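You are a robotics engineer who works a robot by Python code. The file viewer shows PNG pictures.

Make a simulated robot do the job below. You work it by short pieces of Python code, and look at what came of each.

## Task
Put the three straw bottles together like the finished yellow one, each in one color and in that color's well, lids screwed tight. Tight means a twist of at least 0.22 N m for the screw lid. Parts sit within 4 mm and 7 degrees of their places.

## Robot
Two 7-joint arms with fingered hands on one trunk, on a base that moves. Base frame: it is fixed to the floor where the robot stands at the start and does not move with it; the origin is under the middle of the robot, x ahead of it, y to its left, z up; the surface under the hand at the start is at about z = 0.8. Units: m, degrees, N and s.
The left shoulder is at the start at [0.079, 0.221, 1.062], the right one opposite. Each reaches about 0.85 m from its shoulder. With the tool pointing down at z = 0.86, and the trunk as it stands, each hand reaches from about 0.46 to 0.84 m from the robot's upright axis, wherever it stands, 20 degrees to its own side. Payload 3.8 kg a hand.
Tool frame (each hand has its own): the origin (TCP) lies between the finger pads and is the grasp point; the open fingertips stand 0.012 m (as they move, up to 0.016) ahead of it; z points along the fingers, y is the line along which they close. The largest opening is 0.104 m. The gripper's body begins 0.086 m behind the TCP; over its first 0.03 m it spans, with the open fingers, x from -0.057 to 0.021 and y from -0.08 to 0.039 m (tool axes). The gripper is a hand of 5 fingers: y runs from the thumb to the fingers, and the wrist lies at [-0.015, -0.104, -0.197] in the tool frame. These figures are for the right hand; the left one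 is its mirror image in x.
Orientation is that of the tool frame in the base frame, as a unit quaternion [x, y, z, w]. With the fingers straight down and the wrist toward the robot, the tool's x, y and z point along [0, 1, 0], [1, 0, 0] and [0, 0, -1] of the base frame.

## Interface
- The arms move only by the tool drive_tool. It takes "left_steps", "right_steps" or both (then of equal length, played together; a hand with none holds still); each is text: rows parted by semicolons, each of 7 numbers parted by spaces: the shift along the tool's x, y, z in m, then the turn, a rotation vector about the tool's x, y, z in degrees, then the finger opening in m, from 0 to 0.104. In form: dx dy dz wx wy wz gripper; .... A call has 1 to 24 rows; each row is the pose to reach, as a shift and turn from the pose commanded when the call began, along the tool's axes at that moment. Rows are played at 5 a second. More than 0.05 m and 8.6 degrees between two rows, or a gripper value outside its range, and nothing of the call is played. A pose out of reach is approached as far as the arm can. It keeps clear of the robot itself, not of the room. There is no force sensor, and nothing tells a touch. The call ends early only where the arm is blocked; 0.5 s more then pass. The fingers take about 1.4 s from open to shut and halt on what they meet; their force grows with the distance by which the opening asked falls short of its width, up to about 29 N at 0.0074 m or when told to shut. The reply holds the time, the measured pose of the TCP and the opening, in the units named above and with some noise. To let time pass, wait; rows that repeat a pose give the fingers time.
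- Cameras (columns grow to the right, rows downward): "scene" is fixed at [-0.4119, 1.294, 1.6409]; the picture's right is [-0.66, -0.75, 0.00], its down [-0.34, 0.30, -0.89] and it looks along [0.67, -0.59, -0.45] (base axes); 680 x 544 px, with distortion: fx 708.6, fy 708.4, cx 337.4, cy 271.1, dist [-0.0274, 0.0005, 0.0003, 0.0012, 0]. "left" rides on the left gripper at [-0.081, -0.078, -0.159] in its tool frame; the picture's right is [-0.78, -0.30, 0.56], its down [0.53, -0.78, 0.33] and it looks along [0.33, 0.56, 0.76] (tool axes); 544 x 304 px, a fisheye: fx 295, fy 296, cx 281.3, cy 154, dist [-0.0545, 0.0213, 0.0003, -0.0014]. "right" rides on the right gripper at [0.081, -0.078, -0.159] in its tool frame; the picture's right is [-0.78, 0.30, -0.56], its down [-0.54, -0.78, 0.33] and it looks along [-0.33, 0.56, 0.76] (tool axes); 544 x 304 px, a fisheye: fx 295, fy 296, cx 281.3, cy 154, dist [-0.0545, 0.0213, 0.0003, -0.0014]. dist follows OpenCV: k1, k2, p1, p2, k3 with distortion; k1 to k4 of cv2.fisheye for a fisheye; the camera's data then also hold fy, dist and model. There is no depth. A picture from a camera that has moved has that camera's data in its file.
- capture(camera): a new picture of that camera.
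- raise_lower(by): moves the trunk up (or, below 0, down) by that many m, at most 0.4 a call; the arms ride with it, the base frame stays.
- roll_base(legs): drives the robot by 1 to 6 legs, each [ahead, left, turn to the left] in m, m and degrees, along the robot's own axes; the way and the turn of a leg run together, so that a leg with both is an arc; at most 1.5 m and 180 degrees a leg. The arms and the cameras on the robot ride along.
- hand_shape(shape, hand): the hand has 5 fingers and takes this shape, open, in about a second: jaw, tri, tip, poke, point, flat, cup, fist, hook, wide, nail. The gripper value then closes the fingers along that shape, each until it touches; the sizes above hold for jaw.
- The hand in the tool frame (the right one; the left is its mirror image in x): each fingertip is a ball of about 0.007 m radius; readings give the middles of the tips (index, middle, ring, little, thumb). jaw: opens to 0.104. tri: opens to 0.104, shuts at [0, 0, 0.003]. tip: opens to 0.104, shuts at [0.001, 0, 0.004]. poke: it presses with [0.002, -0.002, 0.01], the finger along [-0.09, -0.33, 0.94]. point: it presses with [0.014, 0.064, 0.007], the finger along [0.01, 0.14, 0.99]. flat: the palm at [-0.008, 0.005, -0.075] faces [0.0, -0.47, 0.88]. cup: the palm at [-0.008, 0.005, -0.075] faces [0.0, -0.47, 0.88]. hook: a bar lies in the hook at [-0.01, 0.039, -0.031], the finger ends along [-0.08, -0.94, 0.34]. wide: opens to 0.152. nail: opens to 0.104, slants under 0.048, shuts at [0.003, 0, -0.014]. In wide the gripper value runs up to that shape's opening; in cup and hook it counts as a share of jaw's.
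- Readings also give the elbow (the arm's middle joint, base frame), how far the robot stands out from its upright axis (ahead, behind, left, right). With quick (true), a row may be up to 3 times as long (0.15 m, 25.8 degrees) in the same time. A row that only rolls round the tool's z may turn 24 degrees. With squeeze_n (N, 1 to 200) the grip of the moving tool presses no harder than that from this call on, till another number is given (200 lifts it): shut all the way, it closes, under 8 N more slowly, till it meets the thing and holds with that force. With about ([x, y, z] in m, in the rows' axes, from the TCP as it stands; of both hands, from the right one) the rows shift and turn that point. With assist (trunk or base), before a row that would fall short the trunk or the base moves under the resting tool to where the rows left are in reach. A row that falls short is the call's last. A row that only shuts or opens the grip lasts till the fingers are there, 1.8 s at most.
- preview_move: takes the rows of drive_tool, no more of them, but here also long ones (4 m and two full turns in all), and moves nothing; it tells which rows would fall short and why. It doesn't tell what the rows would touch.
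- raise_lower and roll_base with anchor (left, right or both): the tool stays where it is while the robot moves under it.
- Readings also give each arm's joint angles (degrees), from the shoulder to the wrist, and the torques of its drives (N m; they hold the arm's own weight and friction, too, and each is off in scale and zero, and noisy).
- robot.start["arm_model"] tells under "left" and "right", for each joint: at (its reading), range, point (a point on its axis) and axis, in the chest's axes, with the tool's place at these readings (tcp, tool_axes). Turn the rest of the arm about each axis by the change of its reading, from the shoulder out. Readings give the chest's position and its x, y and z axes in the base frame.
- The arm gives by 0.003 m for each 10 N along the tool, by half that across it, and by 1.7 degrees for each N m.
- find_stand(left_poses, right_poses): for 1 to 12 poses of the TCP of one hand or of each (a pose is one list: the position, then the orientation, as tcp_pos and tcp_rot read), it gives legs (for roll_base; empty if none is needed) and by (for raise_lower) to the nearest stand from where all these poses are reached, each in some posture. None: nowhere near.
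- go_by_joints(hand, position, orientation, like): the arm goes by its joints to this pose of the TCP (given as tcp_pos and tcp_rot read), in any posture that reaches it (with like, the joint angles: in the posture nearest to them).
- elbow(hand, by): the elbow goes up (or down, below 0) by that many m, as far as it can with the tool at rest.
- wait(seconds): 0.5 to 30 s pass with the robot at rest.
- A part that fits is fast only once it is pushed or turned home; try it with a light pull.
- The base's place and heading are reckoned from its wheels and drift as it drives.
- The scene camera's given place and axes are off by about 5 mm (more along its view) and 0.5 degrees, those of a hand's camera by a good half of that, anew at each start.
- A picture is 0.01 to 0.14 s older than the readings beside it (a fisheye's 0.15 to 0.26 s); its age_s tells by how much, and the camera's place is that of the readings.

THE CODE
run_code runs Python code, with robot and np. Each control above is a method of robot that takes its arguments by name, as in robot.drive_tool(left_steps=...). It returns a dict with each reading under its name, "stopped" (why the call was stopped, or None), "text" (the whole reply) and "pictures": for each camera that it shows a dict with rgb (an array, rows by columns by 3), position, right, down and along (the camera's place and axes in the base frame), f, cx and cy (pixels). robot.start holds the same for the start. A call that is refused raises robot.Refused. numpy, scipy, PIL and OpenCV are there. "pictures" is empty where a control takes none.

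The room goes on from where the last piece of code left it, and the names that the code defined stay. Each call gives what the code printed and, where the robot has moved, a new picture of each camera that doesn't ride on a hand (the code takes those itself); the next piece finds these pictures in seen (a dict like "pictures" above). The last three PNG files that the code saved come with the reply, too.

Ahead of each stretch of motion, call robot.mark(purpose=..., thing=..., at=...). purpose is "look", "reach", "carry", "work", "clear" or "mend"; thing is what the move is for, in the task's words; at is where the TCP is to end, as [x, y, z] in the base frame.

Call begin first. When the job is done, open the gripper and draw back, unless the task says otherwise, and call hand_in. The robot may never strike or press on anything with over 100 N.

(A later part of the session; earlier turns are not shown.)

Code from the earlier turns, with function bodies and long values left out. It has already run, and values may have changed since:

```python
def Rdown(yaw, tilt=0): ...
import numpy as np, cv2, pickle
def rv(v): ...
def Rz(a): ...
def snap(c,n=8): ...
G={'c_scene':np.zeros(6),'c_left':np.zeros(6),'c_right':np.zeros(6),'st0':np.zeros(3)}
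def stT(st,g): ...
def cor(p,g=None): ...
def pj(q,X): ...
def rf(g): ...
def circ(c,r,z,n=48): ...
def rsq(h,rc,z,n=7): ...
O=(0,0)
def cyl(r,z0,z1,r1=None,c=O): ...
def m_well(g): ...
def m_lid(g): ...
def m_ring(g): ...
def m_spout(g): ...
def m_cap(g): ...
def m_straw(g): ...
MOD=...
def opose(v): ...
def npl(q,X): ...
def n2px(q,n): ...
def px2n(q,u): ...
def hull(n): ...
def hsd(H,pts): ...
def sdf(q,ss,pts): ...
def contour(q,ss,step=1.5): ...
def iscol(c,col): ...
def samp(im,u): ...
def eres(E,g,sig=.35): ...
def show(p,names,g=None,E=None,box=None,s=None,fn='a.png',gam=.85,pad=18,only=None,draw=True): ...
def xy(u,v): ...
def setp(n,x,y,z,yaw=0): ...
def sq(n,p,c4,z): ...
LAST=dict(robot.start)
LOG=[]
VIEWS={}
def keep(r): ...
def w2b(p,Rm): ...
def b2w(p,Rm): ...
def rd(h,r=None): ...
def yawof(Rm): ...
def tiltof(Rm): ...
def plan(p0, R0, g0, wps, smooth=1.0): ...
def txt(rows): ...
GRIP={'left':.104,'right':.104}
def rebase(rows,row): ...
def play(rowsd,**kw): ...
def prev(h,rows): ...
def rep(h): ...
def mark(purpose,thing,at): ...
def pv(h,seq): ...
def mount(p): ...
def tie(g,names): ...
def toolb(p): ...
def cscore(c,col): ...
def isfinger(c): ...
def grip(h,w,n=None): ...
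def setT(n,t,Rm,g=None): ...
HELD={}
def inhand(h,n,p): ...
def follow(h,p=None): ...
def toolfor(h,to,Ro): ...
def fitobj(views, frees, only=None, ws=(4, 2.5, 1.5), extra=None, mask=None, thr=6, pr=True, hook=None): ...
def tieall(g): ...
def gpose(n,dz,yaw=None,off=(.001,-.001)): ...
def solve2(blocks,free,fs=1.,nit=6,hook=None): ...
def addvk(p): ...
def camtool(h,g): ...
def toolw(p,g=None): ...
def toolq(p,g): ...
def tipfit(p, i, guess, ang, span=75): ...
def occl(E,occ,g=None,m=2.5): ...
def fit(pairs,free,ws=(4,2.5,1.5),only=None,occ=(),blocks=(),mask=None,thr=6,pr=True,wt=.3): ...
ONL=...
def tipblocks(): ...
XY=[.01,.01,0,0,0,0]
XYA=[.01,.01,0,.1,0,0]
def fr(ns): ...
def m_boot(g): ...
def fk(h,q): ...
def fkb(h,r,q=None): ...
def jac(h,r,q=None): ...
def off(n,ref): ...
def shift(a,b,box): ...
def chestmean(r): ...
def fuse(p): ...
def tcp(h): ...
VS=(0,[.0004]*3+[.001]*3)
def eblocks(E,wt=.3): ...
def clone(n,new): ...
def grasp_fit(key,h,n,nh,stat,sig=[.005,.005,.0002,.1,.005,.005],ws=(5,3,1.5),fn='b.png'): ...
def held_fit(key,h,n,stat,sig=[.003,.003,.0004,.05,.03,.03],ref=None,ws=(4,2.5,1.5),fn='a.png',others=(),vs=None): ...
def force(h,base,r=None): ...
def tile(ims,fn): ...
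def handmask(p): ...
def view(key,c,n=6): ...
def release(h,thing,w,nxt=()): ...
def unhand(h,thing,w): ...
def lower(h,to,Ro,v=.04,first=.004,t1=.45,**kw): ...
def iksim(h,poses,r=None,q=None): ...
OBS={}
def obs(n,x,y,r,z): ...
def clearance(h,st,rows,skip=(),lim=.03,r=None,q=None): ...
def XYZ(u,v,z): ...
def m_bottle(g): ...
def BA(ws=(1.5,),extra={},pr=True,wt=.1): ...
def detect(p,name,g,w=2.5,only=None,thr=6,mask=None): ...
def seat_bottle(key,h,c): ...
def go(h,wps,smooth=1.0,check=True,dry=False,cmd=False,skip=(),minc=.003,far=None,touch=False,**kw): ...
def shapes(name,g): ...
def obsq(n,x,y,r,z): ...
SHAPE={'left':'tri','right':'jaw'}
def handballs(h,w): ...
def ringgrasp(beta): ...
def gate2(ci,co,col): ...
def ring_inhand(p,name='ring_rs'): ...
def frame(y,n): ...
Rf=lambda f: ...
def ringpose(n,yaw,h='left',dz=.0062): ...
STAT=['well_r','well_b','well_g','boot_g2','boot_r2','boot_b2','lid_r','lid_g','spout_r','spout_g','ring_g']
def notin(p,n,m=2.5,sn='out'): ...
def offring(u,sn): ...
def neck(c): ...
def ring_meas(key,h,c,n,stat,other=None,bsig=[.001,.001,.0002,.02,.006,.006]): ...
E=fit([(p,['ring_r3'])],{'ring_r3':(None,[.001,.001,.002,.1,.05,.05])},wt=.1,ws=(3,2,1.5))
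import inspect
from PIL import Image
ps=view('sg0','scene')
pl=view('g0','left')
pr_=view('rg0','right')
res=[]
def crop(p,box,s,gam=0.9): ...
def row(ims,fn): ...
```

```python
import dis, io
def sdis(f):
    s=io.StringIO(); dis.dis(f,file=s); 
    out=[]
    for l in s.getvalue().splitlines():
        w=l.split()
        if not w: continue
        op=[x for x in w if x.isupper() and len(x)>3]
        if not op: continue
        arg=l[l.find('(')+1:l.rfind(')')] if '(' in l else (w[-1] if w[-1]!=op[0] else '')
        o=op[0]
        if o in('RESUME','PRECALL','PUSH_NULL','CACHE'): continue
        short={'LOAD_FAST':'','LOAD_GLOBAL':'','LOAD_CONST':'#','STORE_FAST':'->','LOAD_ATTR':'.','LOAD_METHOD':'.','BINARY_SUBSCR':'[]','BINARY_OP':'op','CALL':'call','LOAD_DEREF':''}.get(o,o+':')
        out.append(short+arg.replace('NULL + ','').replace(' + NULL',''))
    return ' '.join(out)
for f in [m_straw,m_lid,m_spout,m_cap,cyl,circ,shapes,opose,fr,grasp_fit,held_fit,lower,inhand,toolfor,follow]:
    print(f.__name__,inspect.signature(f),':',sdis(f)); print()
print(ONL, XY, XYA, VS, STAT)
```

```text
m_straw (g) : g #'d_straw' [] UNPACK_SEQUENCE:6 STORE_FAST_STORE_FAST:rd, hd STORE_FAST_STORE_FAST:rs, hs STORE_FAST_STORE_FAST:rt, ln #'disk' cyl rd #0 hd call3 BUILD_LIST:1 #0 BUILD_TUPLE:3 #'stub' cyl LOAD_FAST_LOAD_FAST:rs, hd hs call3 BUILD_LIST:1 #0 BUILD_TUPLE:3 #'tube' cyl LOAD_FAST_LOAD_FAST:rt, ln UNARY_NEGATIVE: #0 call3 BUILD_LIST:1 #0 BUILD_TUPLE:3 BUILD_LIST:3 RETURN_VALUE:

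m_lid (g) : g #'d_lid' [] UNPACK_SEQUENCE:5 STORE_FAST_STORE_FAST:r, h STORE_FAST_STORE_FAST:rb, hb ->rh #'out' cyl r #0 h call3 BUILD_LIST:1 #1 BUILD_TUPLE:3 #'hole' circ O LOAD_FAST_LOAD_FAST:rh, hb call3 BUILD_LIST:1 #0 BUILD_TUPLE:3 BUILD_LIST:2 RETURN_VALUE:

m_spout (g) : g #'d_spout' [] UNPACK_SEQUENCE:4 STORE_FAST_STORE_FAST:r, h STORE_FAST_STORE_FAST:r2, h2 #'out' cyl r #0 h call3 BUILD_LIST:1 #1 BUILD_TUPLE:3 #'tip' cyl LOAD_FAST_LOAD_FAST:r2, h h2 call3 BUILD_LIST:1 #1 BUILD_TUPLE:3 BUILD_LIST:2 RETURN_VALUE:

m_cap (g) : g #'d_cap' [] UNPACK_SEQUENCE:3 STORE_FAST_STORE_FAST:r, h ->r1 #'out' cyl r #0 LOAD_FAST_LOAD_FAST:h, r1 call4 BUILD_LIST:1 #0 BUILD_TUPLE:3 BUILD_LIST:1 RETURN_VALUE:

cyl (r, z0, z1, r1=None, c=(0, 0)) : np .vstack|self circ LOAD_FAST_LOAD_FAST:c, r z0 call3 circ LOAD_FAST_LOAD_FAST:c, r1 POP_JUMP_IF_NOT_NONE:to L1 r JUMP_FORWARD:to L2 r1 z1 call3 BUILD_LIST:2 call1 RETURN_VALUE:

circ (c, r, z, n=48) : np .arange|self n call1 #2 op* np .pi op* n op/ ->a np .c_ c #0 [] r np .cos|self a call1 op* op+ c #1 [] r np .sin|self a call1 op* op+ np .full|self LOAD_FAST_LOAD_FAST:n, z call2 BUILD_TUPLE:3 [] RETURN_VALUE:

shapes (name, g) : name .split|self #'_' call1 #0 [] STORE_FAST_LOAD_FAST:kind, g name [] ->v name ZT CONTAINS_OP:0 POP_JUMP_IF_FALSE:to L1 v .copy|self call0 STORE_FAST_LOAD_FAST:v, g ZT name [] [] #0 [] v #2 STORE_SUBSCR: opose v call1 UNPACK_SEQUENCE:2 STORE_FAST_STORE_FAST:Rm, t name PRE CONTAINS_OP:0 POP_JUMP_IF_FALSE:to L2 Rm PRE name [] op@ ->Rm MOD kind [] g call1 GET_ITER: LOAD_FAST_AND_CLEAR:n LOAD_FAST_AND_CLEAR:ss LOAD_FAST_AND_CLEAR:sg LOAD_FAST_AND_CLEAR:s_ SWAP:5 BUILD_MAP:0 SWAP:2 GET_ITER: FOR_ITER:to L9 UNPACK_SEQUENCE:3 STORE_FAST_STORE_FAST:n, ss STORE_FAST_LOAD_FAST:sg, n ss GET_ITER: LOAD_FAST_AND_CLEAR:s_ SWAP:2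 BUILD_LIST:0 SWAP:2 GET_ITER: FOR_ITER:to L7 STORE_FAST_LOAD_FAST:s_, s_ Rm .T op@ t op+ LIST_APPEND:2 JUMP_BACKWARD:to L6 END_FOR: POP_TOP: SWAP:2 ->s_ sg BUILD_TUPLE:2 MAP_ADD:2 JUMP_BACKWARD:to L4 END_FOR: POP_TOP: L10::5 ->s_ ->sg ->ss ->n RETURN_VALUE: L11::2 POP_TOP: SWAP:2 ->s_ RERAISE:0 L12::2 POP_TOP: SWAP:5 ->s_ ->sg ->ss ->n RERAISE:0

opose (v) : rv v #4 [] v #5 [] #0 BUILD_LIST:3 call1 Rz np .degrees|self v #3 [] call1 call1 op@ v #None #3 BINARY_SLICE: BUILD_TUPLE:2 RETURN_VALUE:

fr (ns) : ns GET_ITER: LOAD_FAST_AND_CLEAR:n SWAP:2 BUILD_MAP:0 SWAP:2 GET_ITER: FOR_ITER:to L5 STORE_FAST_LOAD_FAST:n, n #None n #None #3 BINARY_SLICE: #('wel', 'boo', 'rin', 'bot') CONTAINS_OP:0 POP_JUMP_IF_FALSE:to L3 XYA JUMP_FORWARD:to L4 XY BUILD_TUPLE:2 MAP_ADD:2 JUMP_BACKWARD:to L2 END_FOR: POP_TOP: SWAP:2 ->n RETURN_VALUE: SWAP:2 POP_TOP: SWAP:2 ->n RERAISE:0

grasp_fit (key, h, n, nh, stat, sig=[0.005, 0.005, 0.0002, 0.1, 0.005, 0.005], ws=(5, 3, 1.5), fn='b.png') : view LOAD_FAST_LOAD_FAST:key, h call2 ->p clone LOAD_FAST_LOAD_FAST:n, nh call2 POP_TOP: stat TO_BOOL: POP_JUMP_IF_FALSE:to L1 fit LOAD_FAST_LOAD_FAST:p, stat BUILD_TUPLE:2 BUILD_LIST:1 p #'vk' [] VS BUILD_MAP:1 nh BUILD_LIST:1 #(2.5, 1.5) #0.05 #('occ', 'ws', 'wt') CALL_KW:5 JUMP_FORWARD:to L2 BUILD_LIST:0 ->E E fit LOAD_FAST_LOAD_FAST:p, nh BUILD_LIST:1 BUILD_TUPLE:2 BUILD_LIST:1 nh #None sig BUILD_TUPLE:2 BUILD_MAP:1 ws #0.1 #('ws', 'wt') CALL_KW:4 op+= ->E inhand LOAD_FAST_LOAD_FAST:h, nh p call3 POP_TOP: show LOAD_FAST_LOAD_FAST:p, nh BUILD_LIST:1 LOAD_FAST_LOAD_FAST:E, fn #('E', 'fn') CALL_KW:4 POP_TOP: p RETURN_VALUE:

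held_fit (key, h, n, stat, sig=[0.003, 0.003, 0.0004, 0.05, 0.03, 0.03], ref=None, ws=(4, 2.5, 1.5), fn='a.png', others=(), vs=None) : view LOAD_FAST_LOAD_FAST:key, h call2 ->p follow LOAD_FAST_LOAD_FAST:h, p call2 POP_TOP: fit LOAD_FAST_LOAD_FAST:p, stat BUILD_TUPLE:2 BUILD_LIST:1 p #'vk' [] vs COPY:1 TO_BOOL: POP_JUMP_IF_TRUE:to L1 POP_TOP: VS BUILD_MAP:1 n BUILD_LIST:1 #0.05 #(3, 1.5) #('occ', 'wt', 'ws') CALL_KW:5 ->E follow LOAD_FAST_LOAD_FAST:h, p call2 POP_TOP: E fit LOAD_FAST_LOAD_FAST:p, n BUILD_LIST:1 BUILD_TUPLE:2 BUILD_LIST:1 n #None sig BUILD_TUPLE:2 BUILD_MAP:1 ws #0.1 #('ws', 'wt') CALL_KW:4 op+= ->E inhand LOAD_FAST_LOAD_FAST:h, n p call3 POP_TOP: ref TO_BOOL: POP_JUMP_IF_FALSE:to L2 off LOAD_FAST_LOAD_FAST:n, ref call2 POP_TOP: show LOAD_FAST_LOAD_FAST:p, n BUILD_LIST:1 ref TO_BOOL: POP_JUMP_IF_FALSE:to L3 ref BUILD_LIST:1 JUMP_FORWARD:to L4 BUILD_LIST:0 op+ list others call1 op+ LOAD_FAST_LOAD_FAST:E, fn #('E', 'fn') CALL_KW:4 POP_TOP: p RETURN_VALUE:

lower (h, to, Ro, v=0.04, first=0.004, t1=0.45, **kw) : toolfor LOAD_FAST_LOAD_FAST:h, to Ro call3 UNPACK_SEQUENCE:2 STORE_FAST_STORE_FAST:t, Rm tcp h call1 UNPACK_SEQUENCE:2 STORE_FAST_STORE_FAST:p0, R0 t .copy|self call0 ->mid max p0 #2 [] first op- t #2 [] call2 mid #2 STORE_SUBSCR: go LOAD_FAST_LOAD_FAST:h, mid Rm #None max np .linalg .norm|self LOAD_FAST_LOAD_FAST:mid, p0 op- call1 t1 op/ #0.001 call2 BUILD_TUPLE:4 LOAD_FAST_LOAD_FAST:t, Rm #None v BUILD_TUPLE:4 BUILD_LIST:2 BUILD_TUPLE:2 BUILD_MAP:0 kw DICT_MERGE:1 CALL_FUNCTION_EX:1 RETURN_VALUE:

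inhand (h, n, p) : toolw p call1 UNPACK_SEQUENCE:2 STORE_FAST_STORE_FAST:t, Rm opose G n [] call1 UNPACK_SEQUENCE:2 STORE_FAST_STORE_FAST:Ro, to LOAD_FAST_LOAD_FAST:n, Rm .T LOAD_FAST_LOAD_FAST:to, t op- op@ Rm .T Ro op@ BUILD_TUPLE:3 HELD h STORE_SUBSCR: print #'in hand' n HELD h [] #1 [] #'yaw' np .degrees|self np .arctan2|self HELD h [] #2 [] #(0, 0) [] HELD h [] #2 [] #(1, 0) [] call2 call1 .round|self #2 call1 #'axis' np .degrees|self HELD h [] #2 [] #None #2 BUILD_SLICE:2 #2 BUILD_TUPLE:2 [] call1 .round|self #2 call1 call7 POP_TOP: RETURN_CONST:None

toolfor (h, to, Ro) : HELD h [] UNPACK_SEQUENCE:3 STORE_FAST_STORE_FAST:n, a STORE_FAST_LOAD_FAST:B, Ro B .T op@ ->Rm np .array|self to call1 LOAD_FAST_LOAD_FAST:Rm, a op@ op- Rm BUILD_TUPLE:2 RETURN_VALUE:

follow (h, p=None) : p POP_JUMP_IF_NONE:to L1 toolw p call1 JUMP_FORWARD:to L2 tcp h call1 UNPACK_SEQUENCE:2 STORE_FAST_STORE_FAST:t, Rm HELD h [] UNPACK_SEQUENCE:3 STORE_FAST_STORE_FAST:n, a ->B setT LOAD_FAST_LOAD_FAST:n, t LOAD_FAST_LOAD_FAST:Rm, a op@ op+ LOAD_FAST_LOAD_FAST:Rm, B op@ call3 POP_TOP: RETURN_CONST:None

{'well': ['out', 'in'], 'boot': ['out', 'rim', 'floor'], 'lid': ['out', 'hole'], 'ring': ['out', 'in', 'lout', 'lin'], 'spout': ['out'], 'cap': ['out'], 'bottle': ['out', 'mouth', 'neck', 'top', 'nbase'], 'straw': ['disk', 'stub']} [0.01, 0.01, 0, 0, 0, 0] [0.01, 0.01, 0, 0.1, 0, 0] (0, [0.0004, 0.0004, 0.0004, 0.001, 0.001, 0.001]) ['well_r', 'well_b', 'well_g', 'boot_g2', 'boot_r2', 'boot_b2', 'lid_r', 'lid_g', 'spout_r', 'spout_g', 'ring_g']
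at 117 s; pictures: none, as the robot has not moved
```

```python
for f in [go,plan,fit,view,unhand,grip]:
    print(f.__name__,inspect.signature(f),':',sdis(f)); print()
```

```text
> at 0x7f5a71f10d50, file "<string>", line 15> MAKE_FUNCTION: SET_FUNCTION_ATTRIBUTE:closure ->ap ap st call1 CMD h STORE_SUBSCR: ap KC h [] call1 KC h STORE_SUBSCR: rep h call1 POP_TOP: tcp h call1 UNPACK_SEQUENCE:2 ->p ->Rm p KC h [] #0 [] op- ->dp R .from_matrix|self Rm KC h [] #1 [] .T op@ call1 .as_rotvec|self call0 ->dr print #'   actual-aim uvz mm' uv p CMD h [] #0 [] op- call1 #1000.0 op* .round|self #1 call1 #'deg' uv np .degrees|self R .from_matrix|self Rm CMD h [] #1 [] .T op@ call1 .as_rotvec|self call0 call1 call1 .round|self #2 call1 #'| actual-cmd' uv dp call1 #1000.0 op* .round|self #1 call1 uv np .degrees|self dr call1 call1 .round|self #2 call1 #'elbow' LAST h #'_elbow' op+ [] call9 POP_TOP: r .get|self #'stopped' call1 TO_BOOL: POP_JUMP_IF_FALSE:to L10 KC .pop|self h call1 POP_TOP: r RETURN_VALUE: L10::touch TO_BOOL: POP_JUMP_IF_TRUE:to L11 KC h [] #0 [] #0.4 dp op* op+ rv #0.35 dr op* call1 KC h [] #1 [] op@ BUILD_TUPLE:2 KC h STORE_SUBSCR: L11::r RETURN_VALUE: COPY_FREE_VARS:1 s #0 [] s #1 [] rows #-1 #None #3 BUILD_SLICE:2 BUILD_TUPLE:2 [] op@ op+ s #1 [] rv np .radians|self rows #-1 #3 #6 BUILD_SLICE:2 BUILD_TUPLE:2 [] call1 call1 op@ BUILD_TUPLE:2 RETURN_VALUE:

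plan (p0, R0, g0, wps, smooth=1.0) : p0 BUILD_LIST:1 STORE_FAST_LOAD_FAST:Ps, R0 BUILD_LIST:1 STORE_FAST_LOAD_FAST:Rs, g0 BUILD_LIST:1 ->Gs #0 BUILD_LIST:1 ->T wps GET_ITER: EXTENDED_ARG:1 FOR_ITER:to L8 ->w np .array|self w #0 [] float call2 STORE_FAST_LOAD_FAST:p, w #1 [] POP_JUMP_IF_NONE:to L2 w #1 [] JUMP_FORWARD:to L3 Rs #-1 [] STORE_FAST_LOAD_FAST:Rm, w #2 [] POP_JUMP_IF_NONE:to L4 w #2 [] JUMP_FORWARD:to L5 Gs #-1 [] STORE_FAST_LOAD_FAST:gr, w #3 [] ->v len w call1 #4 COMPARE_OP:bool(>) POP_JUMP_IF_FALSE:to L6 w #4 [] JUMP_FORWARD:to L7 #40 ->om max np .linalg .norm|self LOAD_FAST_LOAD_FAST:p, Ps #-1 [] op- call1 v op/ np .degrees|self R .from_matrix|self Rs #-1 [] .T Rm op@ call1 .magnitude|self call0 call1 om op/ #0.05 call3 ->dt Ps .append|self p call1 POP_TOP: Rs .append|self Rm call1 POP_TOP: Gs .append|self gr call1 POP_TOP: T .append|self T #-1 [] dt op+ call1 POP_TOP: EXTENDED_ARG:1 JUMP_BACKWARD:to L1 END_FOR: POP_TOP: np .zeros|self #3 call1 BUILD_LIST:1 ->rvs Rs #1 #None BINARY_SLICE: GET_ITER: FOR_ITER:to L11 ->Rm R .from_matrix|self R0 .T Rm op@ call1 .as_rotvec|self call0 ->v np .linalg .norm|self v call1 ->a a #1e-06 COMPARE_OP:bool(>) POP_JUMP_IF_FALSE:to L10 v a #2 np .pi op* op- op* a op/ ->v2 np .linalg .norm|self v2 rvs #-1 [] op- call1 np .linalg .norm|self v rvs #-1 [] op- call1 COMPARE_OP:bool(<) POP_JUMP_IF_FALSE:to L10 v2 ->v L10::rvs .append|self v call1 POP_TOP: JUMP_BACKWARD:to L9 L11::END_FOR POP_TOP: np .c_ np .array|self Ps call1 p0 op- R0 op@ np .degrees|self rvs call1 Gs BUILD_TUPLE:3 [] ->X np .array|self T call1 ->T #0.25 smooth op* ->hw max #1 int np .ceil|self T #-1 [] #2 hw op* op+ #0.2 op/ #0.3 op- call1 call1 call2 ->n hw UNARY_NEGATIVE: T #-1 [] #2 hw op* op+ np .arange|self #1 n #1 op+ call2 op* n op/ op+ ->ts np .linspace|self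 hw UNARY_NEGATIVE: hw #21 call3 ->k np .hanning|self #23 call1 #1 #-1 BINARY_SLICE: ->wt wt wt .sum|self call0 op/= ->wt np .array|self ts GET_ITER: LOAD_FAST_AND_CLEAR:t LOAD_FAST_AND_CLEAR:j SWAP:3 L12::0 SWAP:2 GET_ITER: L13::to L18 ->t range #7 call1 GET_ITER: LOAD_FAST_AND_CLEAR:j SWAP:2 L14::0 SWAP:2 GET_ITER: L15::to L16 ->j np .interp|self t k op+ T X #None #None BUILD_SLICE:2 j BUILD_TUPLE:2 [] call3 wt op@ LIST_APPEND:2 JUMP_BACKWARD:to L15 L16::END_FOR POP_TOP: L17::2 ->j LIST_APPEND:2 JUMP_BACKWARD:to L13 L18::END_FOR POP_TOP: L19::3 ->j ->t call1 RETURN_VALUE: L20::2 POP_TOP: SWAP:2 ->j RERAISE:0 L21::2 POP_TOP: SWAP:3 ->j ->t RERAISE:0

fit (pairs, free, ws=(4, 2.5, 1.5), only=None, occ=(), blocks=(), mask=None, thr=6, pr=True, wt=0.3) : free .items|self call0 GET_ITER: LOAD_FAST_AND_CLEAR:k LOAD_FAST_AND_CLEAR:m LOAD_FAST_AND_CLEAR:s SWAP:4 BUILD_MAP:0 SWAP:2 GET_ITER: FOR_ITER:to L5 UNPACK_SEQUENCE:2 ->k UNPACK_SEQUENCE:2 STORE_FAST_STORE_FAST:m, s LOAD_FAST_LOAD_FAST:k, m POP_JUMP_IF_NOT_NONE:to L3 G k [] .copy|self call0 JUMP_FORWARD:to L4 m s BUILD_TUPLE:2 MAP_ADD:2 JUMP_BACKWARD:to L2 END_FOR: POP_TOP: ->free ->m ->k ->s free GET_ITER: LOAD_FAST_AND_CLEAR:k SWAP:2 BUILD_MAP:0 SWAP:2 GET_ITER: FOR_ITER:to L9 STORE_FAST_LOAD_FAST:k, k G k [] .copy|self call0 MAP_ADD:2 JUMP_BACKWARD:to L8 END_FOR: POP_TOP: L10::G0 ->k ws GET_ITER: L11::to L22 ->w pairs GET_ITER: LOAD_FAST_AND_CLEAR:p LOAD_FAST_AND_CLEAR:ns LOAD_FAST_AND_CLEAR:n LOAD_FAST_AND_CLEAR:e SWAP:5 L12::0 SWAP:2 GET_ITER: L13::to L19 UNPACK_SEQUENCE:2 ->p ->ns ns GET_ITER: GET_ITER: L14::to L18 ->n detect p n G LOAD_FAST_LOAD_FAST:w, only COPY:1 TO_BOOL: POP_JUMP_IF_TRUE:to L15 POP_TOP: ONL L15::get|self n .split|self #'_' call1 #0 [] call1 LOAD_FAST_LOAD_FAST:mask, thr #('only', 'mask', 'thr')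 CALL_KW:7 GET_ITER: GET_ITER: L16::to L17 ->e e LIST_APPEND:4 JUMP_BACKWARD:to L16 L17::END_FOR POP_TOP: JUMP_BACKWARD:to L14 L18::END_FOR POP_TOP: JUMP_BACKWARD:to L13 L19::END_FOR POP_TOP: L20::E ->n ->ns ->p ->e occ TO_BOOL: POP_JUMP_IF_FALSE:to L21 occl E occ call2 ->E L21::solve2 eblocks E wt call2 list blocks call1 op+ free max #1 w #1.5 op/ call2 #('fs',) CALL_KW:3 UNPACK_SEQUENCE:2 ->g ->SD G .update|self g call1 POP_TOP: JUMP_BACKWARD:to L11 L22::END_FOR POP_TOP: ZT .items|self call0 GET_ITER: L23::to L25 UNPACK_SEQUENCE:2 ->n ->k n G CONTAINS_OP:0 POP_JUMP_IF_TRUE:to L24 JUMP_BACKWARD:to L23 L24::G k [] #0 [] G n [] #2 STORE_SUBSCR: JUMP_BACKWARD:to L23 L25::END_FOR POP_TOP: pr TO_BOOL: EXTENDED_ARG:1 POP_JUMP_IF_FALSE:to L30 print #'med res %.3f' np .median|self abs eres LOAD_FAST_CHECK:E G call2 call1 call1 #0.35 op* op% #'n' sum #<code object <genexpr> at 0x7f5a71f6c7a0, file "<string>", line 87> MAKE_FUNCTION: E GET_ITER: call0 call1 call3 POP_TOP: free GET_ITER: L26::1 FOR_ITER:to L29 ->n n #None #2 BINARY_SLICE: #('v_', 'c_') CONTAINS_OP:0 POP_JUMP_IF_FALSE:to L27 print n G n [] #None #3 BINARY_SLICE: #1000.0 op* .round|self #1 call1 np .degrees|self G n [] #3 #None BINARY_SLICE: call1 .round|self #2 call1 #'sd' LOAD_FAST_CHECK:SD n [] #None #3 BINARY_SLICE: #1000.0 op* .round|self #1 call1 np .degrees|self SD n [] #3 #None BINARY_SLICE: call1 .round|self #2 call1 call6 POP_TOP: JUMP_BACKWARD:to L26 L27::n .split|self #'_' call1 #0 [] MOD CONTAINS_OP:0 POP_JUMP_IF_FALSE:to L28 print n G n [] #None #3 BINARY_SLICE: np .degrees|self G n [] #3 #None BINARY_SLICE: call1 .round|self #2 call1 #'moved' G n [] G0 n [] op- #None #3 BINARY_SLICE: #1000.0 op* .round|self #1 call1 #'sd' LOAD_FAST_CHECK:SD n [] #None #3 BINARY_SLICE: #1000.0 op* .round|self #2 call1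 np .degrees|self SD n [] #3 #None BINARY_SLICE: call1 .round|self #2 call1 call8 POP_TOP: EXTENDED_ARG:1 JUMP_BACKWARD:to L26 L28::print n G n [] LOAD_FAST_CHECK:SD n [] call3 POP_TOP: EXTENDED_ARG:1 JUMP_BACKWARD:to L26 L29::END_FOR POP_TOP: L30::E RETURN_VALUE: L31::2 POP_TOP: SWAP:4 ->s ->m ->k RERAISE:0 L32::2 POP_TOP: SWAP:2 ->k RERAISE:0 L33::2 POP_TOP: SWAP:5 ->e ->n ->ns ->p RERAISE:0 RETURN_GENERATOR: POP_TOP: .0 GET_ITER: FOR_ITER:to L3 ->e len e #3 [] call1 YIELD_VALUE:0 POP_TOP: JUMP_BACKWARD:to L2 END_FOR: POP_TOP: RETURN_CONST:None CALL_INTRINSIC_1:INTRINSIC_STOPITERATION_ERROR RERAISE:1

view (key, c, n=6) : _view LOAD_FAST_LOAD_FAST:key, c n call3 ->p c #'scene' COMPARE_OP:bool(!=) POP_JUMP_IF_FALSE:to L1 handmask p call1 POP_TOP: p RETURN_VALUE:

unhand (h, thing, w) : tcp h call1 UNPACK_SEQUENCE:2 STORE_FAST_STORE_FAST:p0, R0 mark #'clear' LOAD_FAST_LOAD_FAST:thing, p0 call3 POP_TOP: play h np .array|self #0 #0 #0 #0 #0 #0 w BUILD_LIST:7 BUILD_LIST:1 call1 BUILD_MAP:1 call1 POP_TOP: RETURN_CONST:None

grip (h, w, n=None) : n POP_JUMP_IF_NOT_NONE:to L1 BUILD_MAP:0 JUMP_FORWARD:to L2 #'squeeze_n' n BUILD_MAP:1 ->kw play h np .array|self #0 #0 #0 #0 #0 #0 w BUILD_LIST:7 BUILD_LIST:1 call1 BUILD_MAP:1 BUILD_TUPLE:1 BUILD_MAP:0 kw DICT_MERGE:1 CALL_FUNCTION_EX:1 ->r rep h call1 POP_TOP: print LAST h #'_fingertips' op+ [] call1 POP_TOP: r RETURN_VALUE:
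at 117 s; pictures: none, as the robot has not moved
```

```python
def m_straw(g):
    rd,hd,rs,hs,rt,ln=g['d_straw']
    return [('disk',[cyl(rd,-hd,0)],0),('top',[circ(O,rd,0)],0),('stub',[cyl(rs,0,hs)],0),('tube',[cyl(rt,-ln,-0.006)],0)]
MOD['straw']=m_straw
ONL['straw']=['disk','stub']
G['d_straw']=np.array([0.018,0.0015,0.0055,0.02,0.0033,0.11])
for i in (1,2,3): G['straw_%d'%i][2]=0.9245
SS=['straw_1','straw_2','straw_3']
i1=show(VIEWS['c1'],['straw_1'],box=(344,0,544,200),s=4,fn='a.png')
i2=show(VIEWS['b1'],['straw_1'],box=(110,0,210,100),s=8,fn='b.png')
i3=show(VIEWS['r5'],SS,box=(190,15,300,125),s=8,fn='c.png')
print(type(i1))
```

```text
<class 'numpy.ndarray'>
at 117 s; pictures: a.png, b.png, c.png
```

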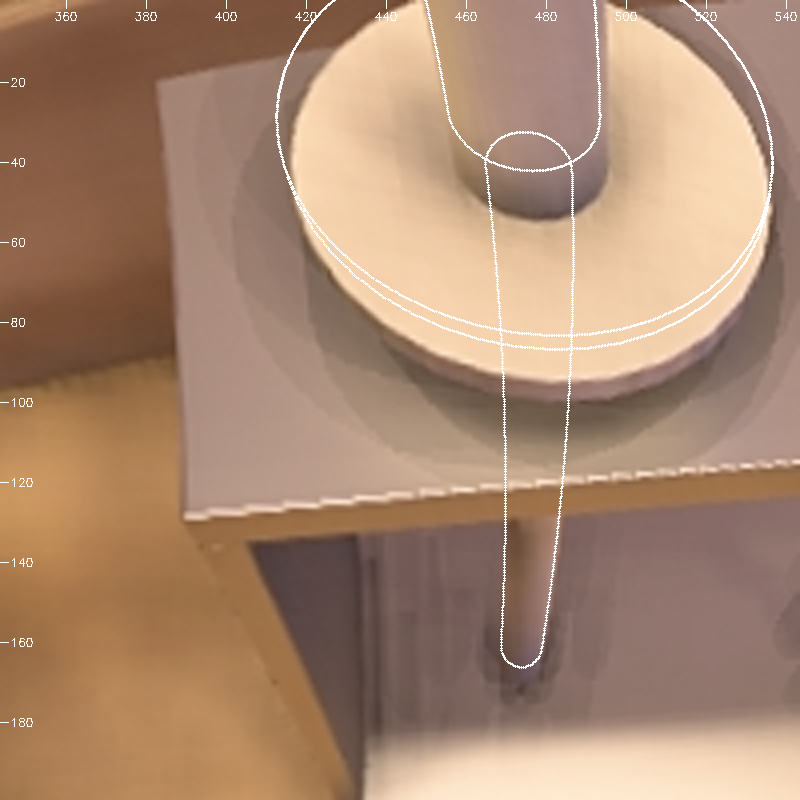

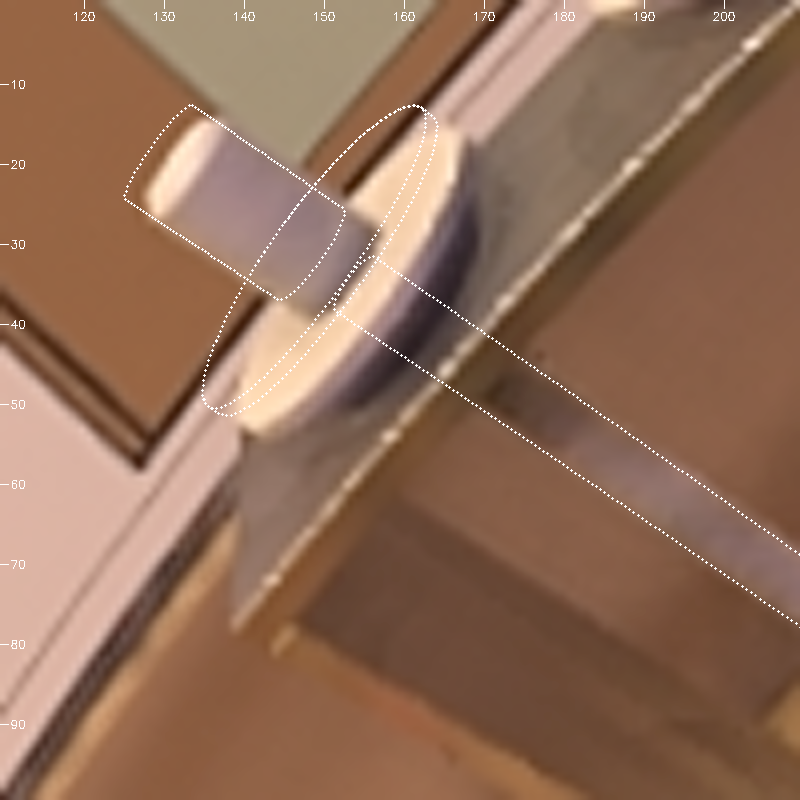

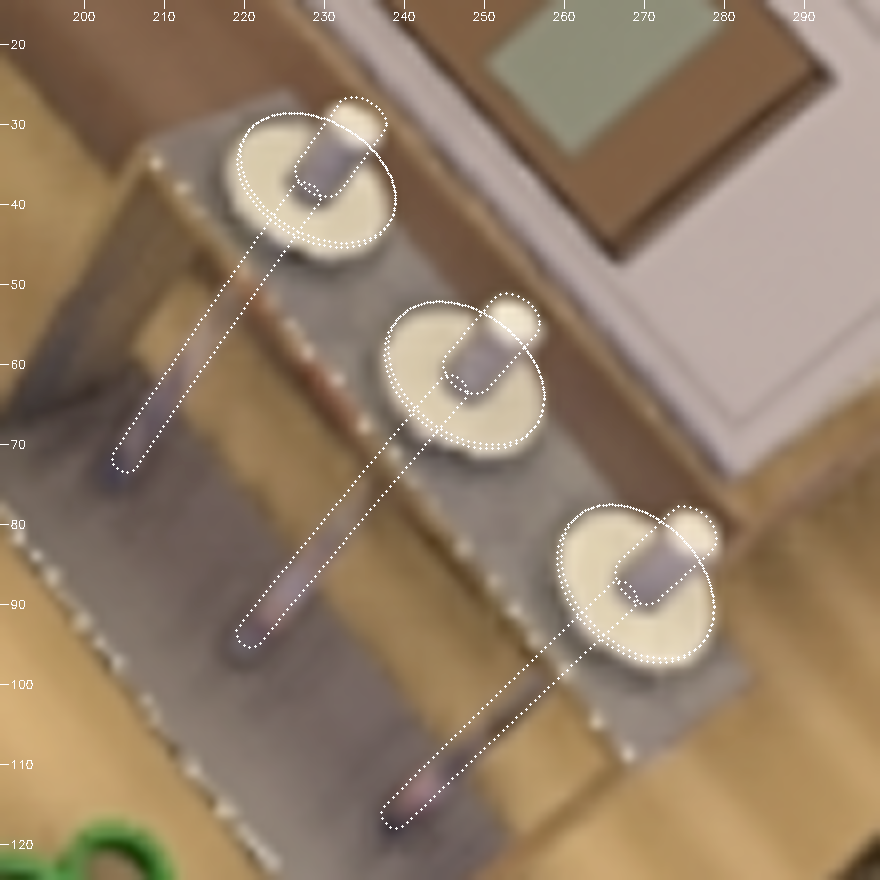

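```python
for i in (1,2,3): G['straw_%d'%i][2]=0.9205
G['d_straw']=np.array([0.018,0.0015,0.0056,0.0215,0.0033,0.11])
prs=[(VIEWS['c1'],['straw_1']),(VIEWS['b1'],['straw_1']),(VIEWS['b2'],['straw_1']),(VIEWS['r5'],SS),(VIEWS['r7'],SS),(VIEWS['rg0'],SS),(VIEWS['s1'],SS)]
fre={n:(None,[0.005,0.005,0.004,0,0,0]) for n in SS}
fre['d_straw']=(None,[0.002,0,0.001,0.003,0,0])
E=fit(prs,fre,ws=(2.5,1.5,1.2),only=['top','stub'],wt=0.15)
show(VIEWS['c1'],['straw_1'],E=E,box=(344,0,544,200),s=4,fn='a.png')
show(VIEWS['b1'],['straw_1'],E=E,box=(110,0,210,100),s=8,fn='b.png')
show(VIEWS['s1'],SS,E=E,box=(360,215,440,295),s=10,fn='c.png');
```

```text
Traceback (most recent call last):
  File "code80", line 6, in <module>
    E=fit(prs,fre,ws=(2.5,1.5,1.2),only=['top','stub'],wt=0.15)
AttributeError: 'list' object has no attribute 'get'
at 117 s; pictures: none, as the robot has not moved
```

```python
E=fit(prs,fre,ws=(2.5,1.5,1.2),only={'straw':['top','stub']},wt=0.15)
show(VIEWS['c1'],['straw_1'],E=E,box=(344,0,544,200),s=4,fn='a.png')
show(VIEWS['b1'],['straw_1'],E=E,box=(110,0,210,100),s=8,fn='b.png')
show(VIEWS['s1'],SS,E=E,box=(360,215,440,295),s=10,fn='c.png');
```

```text
med res 0.138 n 1074
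straw_1 [0.717  0.1726 0.9199] [0. 0. 0.] moved [-0.2 -0.1 -0.6] sd [0.07 0.04 0.08] [0. 0. 0.]
straw_2 [0.6965 0.1219 0.9202] [0. 0. 0.] moved [ 1.7 -1.3 -0.3] sd [0.75 0.23 0.75] [0. 0. 0.]
straw_3 [0.6771 0.0691 0.9205] [0. 0. 0.] moved [ 1.9 -1.8 -0. ] sd [0.76 0.3  0.8 ] [0. 0. 0.]
d_straw [0.0182 0.0015 0.0059 0.0222 0.0033 0.11  ] [0.     0.     0.     0.0002 0.     0.    ]
at 117 s; pictures: a.png, b.png, c.png
```

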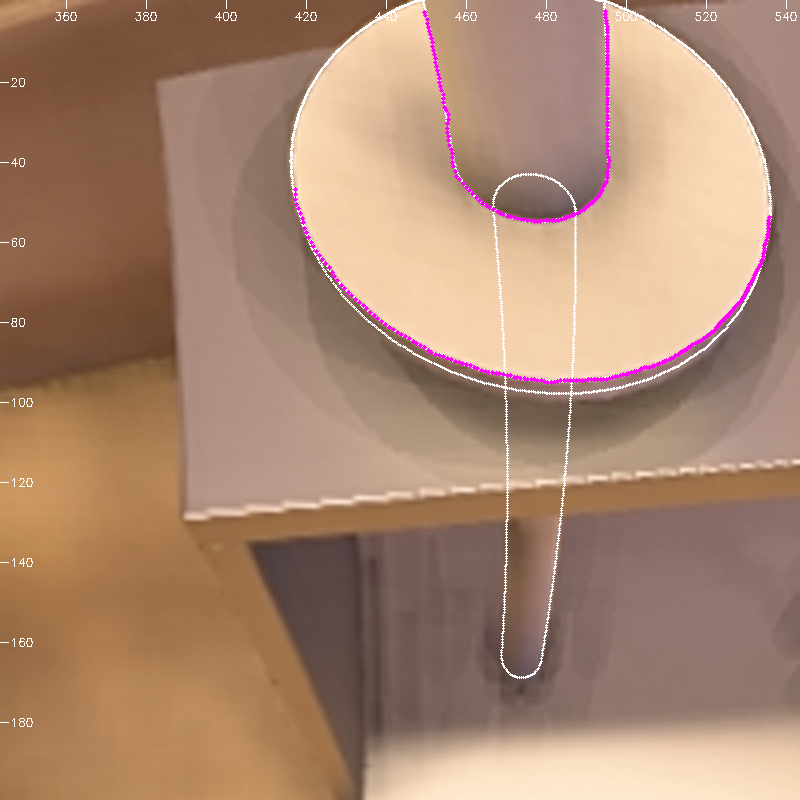

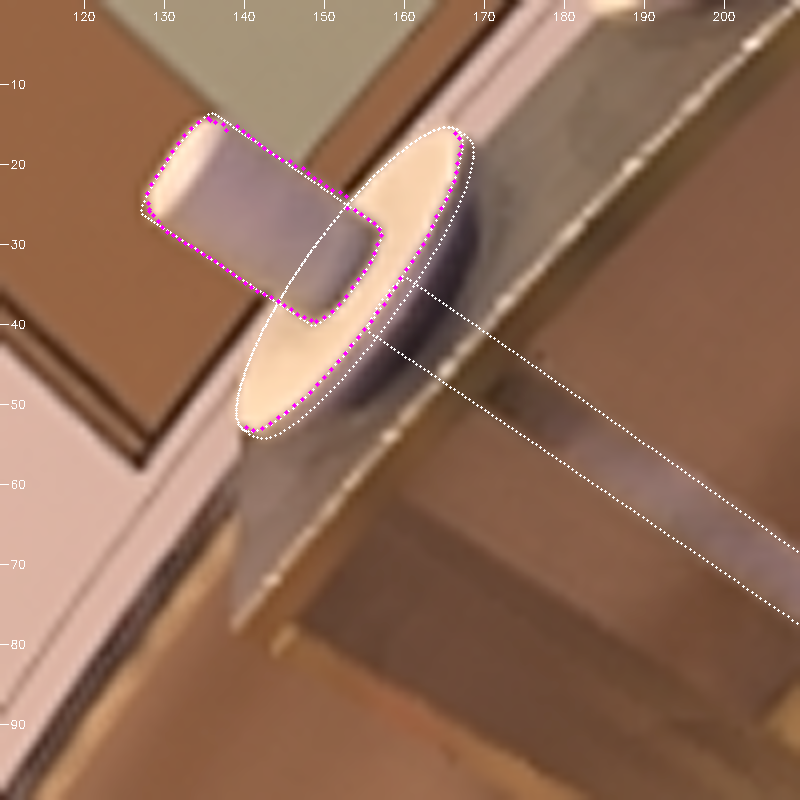

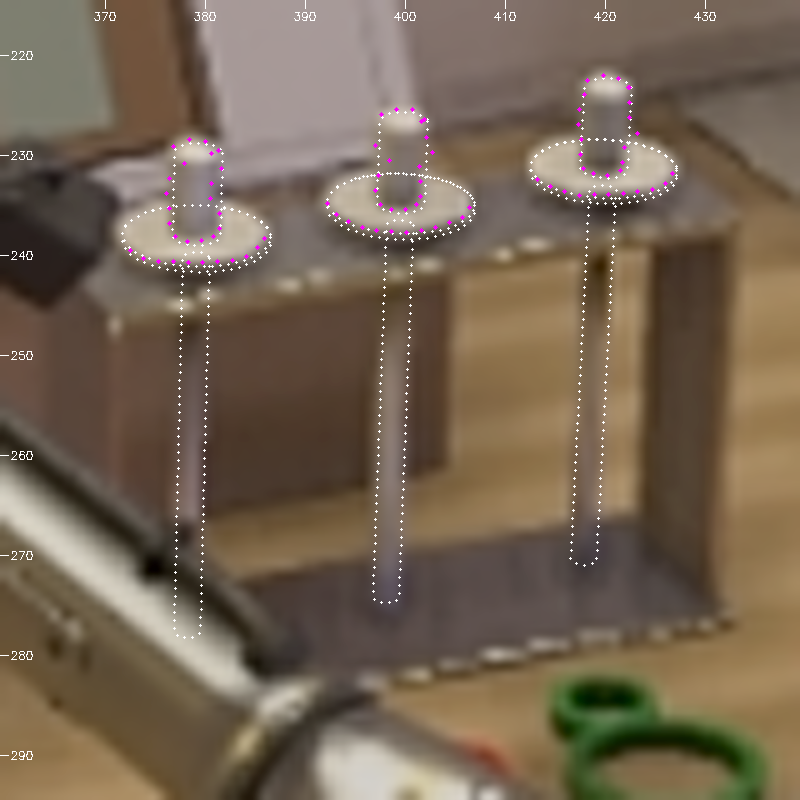

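```python
G['d_straw'][1]=0.002; G['d_straw'][5]=0.113
for i in (2,3): G['straw_%d'%i][2]=0.920
seen_=set()
for r in LOG:
    k=(r.get('left_shape'),round(r['left_grip_width'],2))
    if k in seen_: continue
    seen_.add(k)
    print(k, round(r['left_grip_width'],4), r['left_fingertips'])
print(LAST['text'])
```

```text
('tri', 0.1) 0.1021 [[-0.0085, 0.0578, 0.0031], [0.0091, 0.0595, 0.0032], [0.0248, -0.0077, -0.0507], [0.0361, -0.0095, -0.0557], [0.0004, -0.0592, 0.0019]]
('tri', 0.08) 0.0785 [[-0.0075, 0.0456, 0.0039], [0.0094, 0.0458, 0.0037], [0.0248, -0.0066, -0.0549], [0.0359, -0.0074, -0.0611], [0.0009, -0.0474, 0.0034]]
('tri', 0.05) 0.0524 [[-0.009, 0.0302, 0.0039], [0.0094, 0.0313, 0.0038], [0.0244, -0.0073, -0.0568], [0.0355, -0.0083, -0.0632], [0.0002, -0.0381, 0.003]]
('tri', 0.07) 0.0749 [[-0.0092, 0.0433, 0.0037], [0.0086, 0.0438, 0.0042], [0.025, -0.0065, -0.057], [0.0373, -0.008, -0.0627], [-0.0005, -0.0452, 0.0024]]
('tri', 0.04) 0.0382 [[-0.0078, 0.0255, 0.0042], [0.0085, 0.0265, 0.0043], [0.0249, -0.0071, -0.0623], [0.036, -0.0069, -0.068], [-0.0004, -0.033, 0.003]]
('tri', 0.06) 0.0646 [[-0.0075, 0.0383, 0.004], [0.0098, 0.0396, 0.0038], [0.025, -0.0069, -0.0551], [0.0358, -0.0087, -0.0617], [-0.0002, -0.0402, 0.0033]]
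('tri', 0.03) 0.0273 [[-0.0082, 0.0148, 0.0017], [0.009, 0.0138, 0.0019], [0.0257, -0.0041, -0.0664], [0.0372, -0.0048, -0.0705], [-0.0014, -0.0142, 0.0]]
('tri', 0.0) 0.0 [[-0.0081, 0.0019, 0.0039], [0.0081, 0.0019, 0.0023], [0.0255, -0.0061, -0.0582], [0.0358, -0.0086, -0.0641], [0.0002, -0.0055, 0.0018]]
('tip', 0.09) 0.0916 [[-0.0004, 0.0581, 0.0025], [0.0088, -0.0039, -0.045], [0.0247, -0.0071, -0.0553], [0.0355, -0.0077, -0.0617], [0.0002, -0.0588, 0.002]]
('tip', 0.08) 0.0786 [[0.0008, 0.0463, 0.0042], [0.0091, -0.0034, -0.0472], [0.0255, -0.0069, -0.0547], [0.0355, -0.0077, -0.0617], [-0.0001, -0.0475, 0.0031]]
('tip', 0.06) 0.0647 [[0.0002, 0.0391, 0.0044], [0.0088, -0.0039, -0.0519], [0.026, -0.0071, -0.0605], [0.0365, -0.0068, -0.0659], [0.0003, -0.0415, 0.0023]]
('tip', 0.1) 0.0976 [[-0.0001, 0.0573, 0.0026], [0.0091, -0.0034, -0.0474], [0.0251, -0.0072, -0.0548], [0.0356, -0.008, -0.0623], [-0.0002, -0.0581, 0.0031]]
('tri', 0.09) 0.0914 [[-0.0087, 0.0527, 0.004], [0.009, 0.0521, 0.0036], [0.0251, -0.0066, -0.0549], [0.0364, -0.0081, -0.0617], [0.0008, -0.0532, 0.0029]]
('nail', 0.1) 0.0993 [[0.0005, 0.057, 0.0032], [0.0085, -0.003, -0.0446], [0.0251, -0.0066, -0.0549], [0.0364, -0.0081, -0.0617], [0.0001, -0.0592, 0.002]]
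('nail', 0.04) 0.0423 [[-0.0014, 0.0281, -0.0142], [0.0098, -0.0042, -0.0481], [0.0251, -0.0066, -0.0549], [0.0358, -0.0076, -0.0614], [-0.0011, -0.0284, -0.015]]
('nail', 0.02) 0.0165 [[-0.0028, 0.013, -0.0136], [0.0098, -0.0042, -0.0481], [0.0251, -0.0066, -0.0549], [0.0358, -0.0076, -0.0614], [-0.0018, -0.0177, -0.0146]]
('nail', 0.01) 0.0144 [[-0.0031, 0.0137, -0.0131], [0.0089, -0.0032, -0.0557], [0.0252, -0.0064, -0.0639], [0.0355, -0.0074, -0.0684], [-0.0028, -0.0174, -0.0144]]
clock: 117.2
left_tcp_pos: [0.472, 0.458, 0.9137]
left_tcp_rot: [0.16, 0.986, -0.001, 0.053]
left_grip_width: 0.044
left_shape: nail
left_fingertips: [[-0.0014, 0.0282, -0.0149], [0.0093, -0.0048, -0.0474], [0.0246, -0.0077, -0.056], [0.0367, -0.008, -0.0624], [-0.0009, -0.03, -0.0146]]
left_joint angles: [49.6, 80.5, -50.9, 112.5, 42.6, -88.9, 105.1]
left_joint torques: [9.26, 6.69, 7.37, 1.04, -0.75, -0.08, -0.01]
left_elbow: [0.1057, 0.5053, 1.1327]
right_tcp_pos: [0.4234, 0.0703, 1.1935]
right_tcp_rot: [0.707, 0.707, -0.001, 0.0]
right_grip_width: 0.1038
right_shape: jaw
right_fingertips: [[0.0062, 0.0588, 0.0034], [-0.011, 0.0587, 0.0041], [-0.0287, 0.0591, 0.0004], [-0.0429, 0.0573, -0.0185], [-0.0004, -0.0585, 0.0026]]
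right_joint angles: [124.1, 13.9, -79.8, 99.0, -97.7, 99.2, -96.4]
right_joint torques: [13.38, 1.26, 7.08, -3.27, -0.78, -0.14, 0.01]
right_elbow: [0.2957, -0.2651, 1.3136]
left joints allow a turn about the tool's z of: [70.0, -80.0]
trunk travel left (down, up): [-0.25, 0.206]
robot x, y, heading: [-0.0012, 0.0013, -0.2]
stands out: [0.5, 0.316, 0.574, 0.321]
chest position: [0.0015, -0.0001, 1.1787]
chest axes: [[0.9936, 0.0, -0.113], [0.0, 1.0, -0.0001], [0.113, 0.0001, 0.9936]]
at 117 s; pictures: none, as the robot has not moved
```

```python
HELD.pop('left',None)
for i in (1,2,3):
    g=G['straw_%d'%i]; obs('straw_%d'%i,g[0],g[1],0.006,0.9425)
for k in list(OBS):
    if k.startswith('rack'): OBS[k]=OBS[k][:3]+(0.920,)
p0,R0=tcp('left')
up=p0+[0,0,0.06]
mark('clear','red ring',up)
go('left',[(up,None,None,0.10)],touch=True,skip=('bottle_r','bottle_r_neck'))
keep(robot.hand_shape(shape='tri',hand='left')); SHAPE['left']='tri'; GRIP['left']=0.104
s=G['straw_1'][:3]
hov=s+[0,0,0.05]
go('left',[(up+[0.06,-0.06,0.03],Rdown(50),0.09,0.22),(hov+[-0.02,0.02,0.025],Rdown(-10),0.04,0.22),(hov,Rdown(-15),0.035,0.1)],dry=True)
```

```text
clear: {} elbow end [0.105 0.506 1.147] q [ 57.  81. -49. 113.  47. -95. 100.] ikerr 0.0002
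left t=118.7 tcp [0.4703 0.4595 0.9738] yaw 71.52 tilt [ 6.01 -1.17] grip 0.044 q [54.3, 81.3, -46.1, 113.7, 47.1, -95.4, 100.0] tq [9.59, 6.23, 7.6, 0.43, -0.64, -0.1, -0.05]
   actual-aim uvz mm [-1.8 -0.   0.3] deg [-0.11  0.07  0.01] | actual-cmd [-0.5  0.8 -0. ] [-0.02  0.12  0.1 ] elbow [0.1012, 0.5076, 1.1462]
   clear: {} elbow end [0.311 0.308 1.101] q [ 77.  22. -49.  54.  51. -68.   7.] ikerr 0.0000
15 rows: every row is in reach
at 120 s; pictures: scene
```

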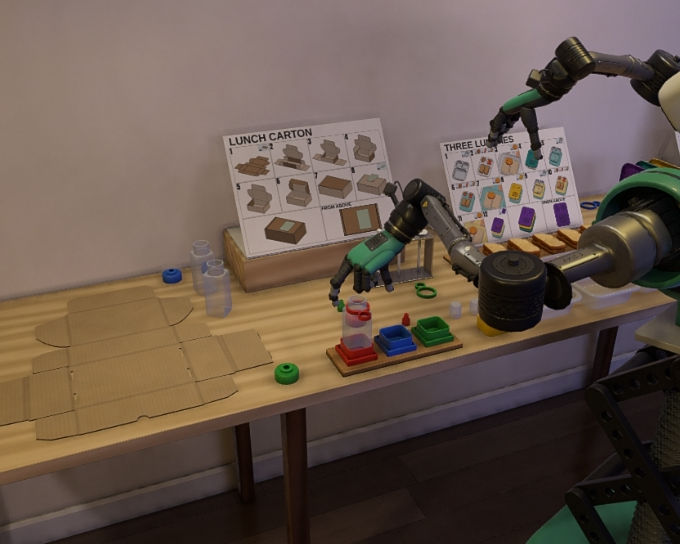

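```python
mark('reach','straw',s+[0,0,0.0135])
go('left',[(up+[0.06,-0.06,0.03],Rdown(50),0.09,0.22),(hov+[-0.02,0.02,0.025],Rdown(-10),0.04,0.22),(hov,Rdown(-15),0.035,0.1)])
p=view('g1','left'); po=view('rg1','right'); po.pop('hm',None)
print(LAST['left_fingertips'])
show(p,SS,box=(0,0,544,304),s=2,fn='a.png');
```

```text
clear: {} elbow end [0.311 0.308 1.101] q [ 77.  22. -49.  54.  51. -68.   7.] ikerr 0.0000
left t=123.3 tcp [0.7161 0.1728 0.9714] yaw -15.09 tilt [0.28 0.05] grip 0.0348 q [80.2, 24.6, -56.5, 55.8, 56.4, -65.5, 9.3] tq [19.1, 0.04, 5.42, 2.93, -0.2, 0.87, 0.03]
   actual-aim uvz mm [-0.9 -0.1  1.5] deg [ 0.13 -0.25 -0.09] | actual-cmd [-0.9 -0.1  1.5] [ 0.13 -0.25 -0.09] elbow [0.3143, 0.3205, 1.1112]
[[-0.0081, 0.0253, 0.004], [0.0089, 0.0238, 0.0046], [0.024, -0.0069, -0.0543], [0.0367, -0.008, -0.0624], [-0.0005, -0.0261, 0.0031]]
at 123 s; pictures: scene, a.png
```

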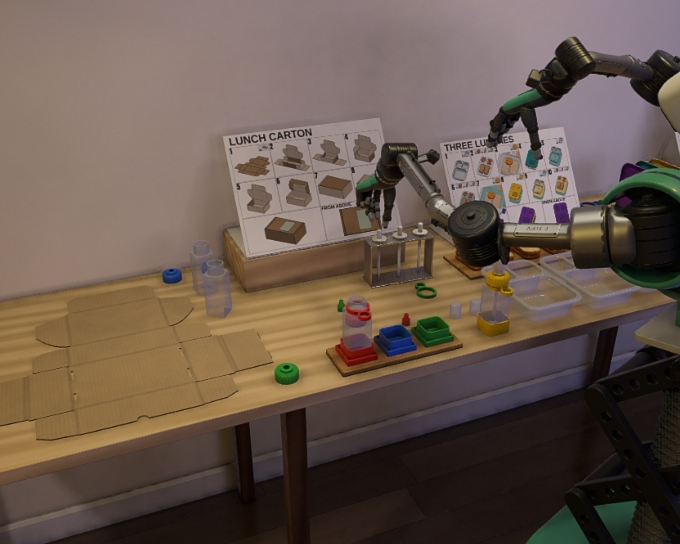

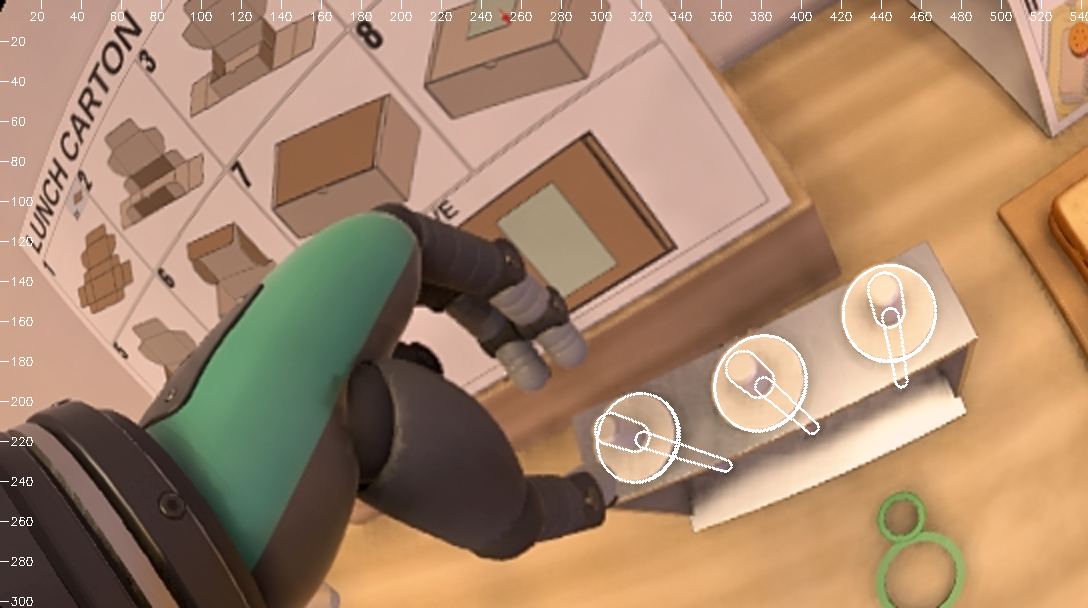

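```python
ONL['straw']=['top','stub']
prs2=prs+[(p,SS+['ring_g'])]
fre={n:(None,[0.003,0.003,0.0005,0,0,0]) for n in SS}
fre[p['vk']]=VS
E=fit(prs2,fre,ws=(2.5,1.5,1.2),wt=0.15)
show(p,SS,E=[e for e in E if e[0] is p],box=(280,120,480,260),s=5,fn='a.png');
sc=view('sg1','scene')
show(sc,['ring_r3','bottle_r'],box=(330,285,390,370),s=9,fn='b.png',draw=False);
```

```text
med res 0.159 n 1657
straw_1 [0.717  0.1726 0.9199] [0. 0. 0.] moved [-0.  0.  0.] sd [0.04 0.03 0.07] [0. 0. 0.]
straw_2 [0.6968 0.122  0.92  ] [0. 0. 0.] moved [ 0.3  0.1 -0. ] sd [0.2  0.12 0.33] [0. 0. 0.]
straw_3 [0.6777 0.0689 0.9199] [0. 0. 0.] moved [ 0.5 -0.2 -0.1] sd [0.19 0.13 0.32] [0. 0. 0.]
v_g1 [-0.1 -0.4 -1. ] [-0.03  0.   -0.01] sd [0.2 0.2 0.3] [0.05 0.05 0.04]
at 123 s; pictures: a.png, b.png
```

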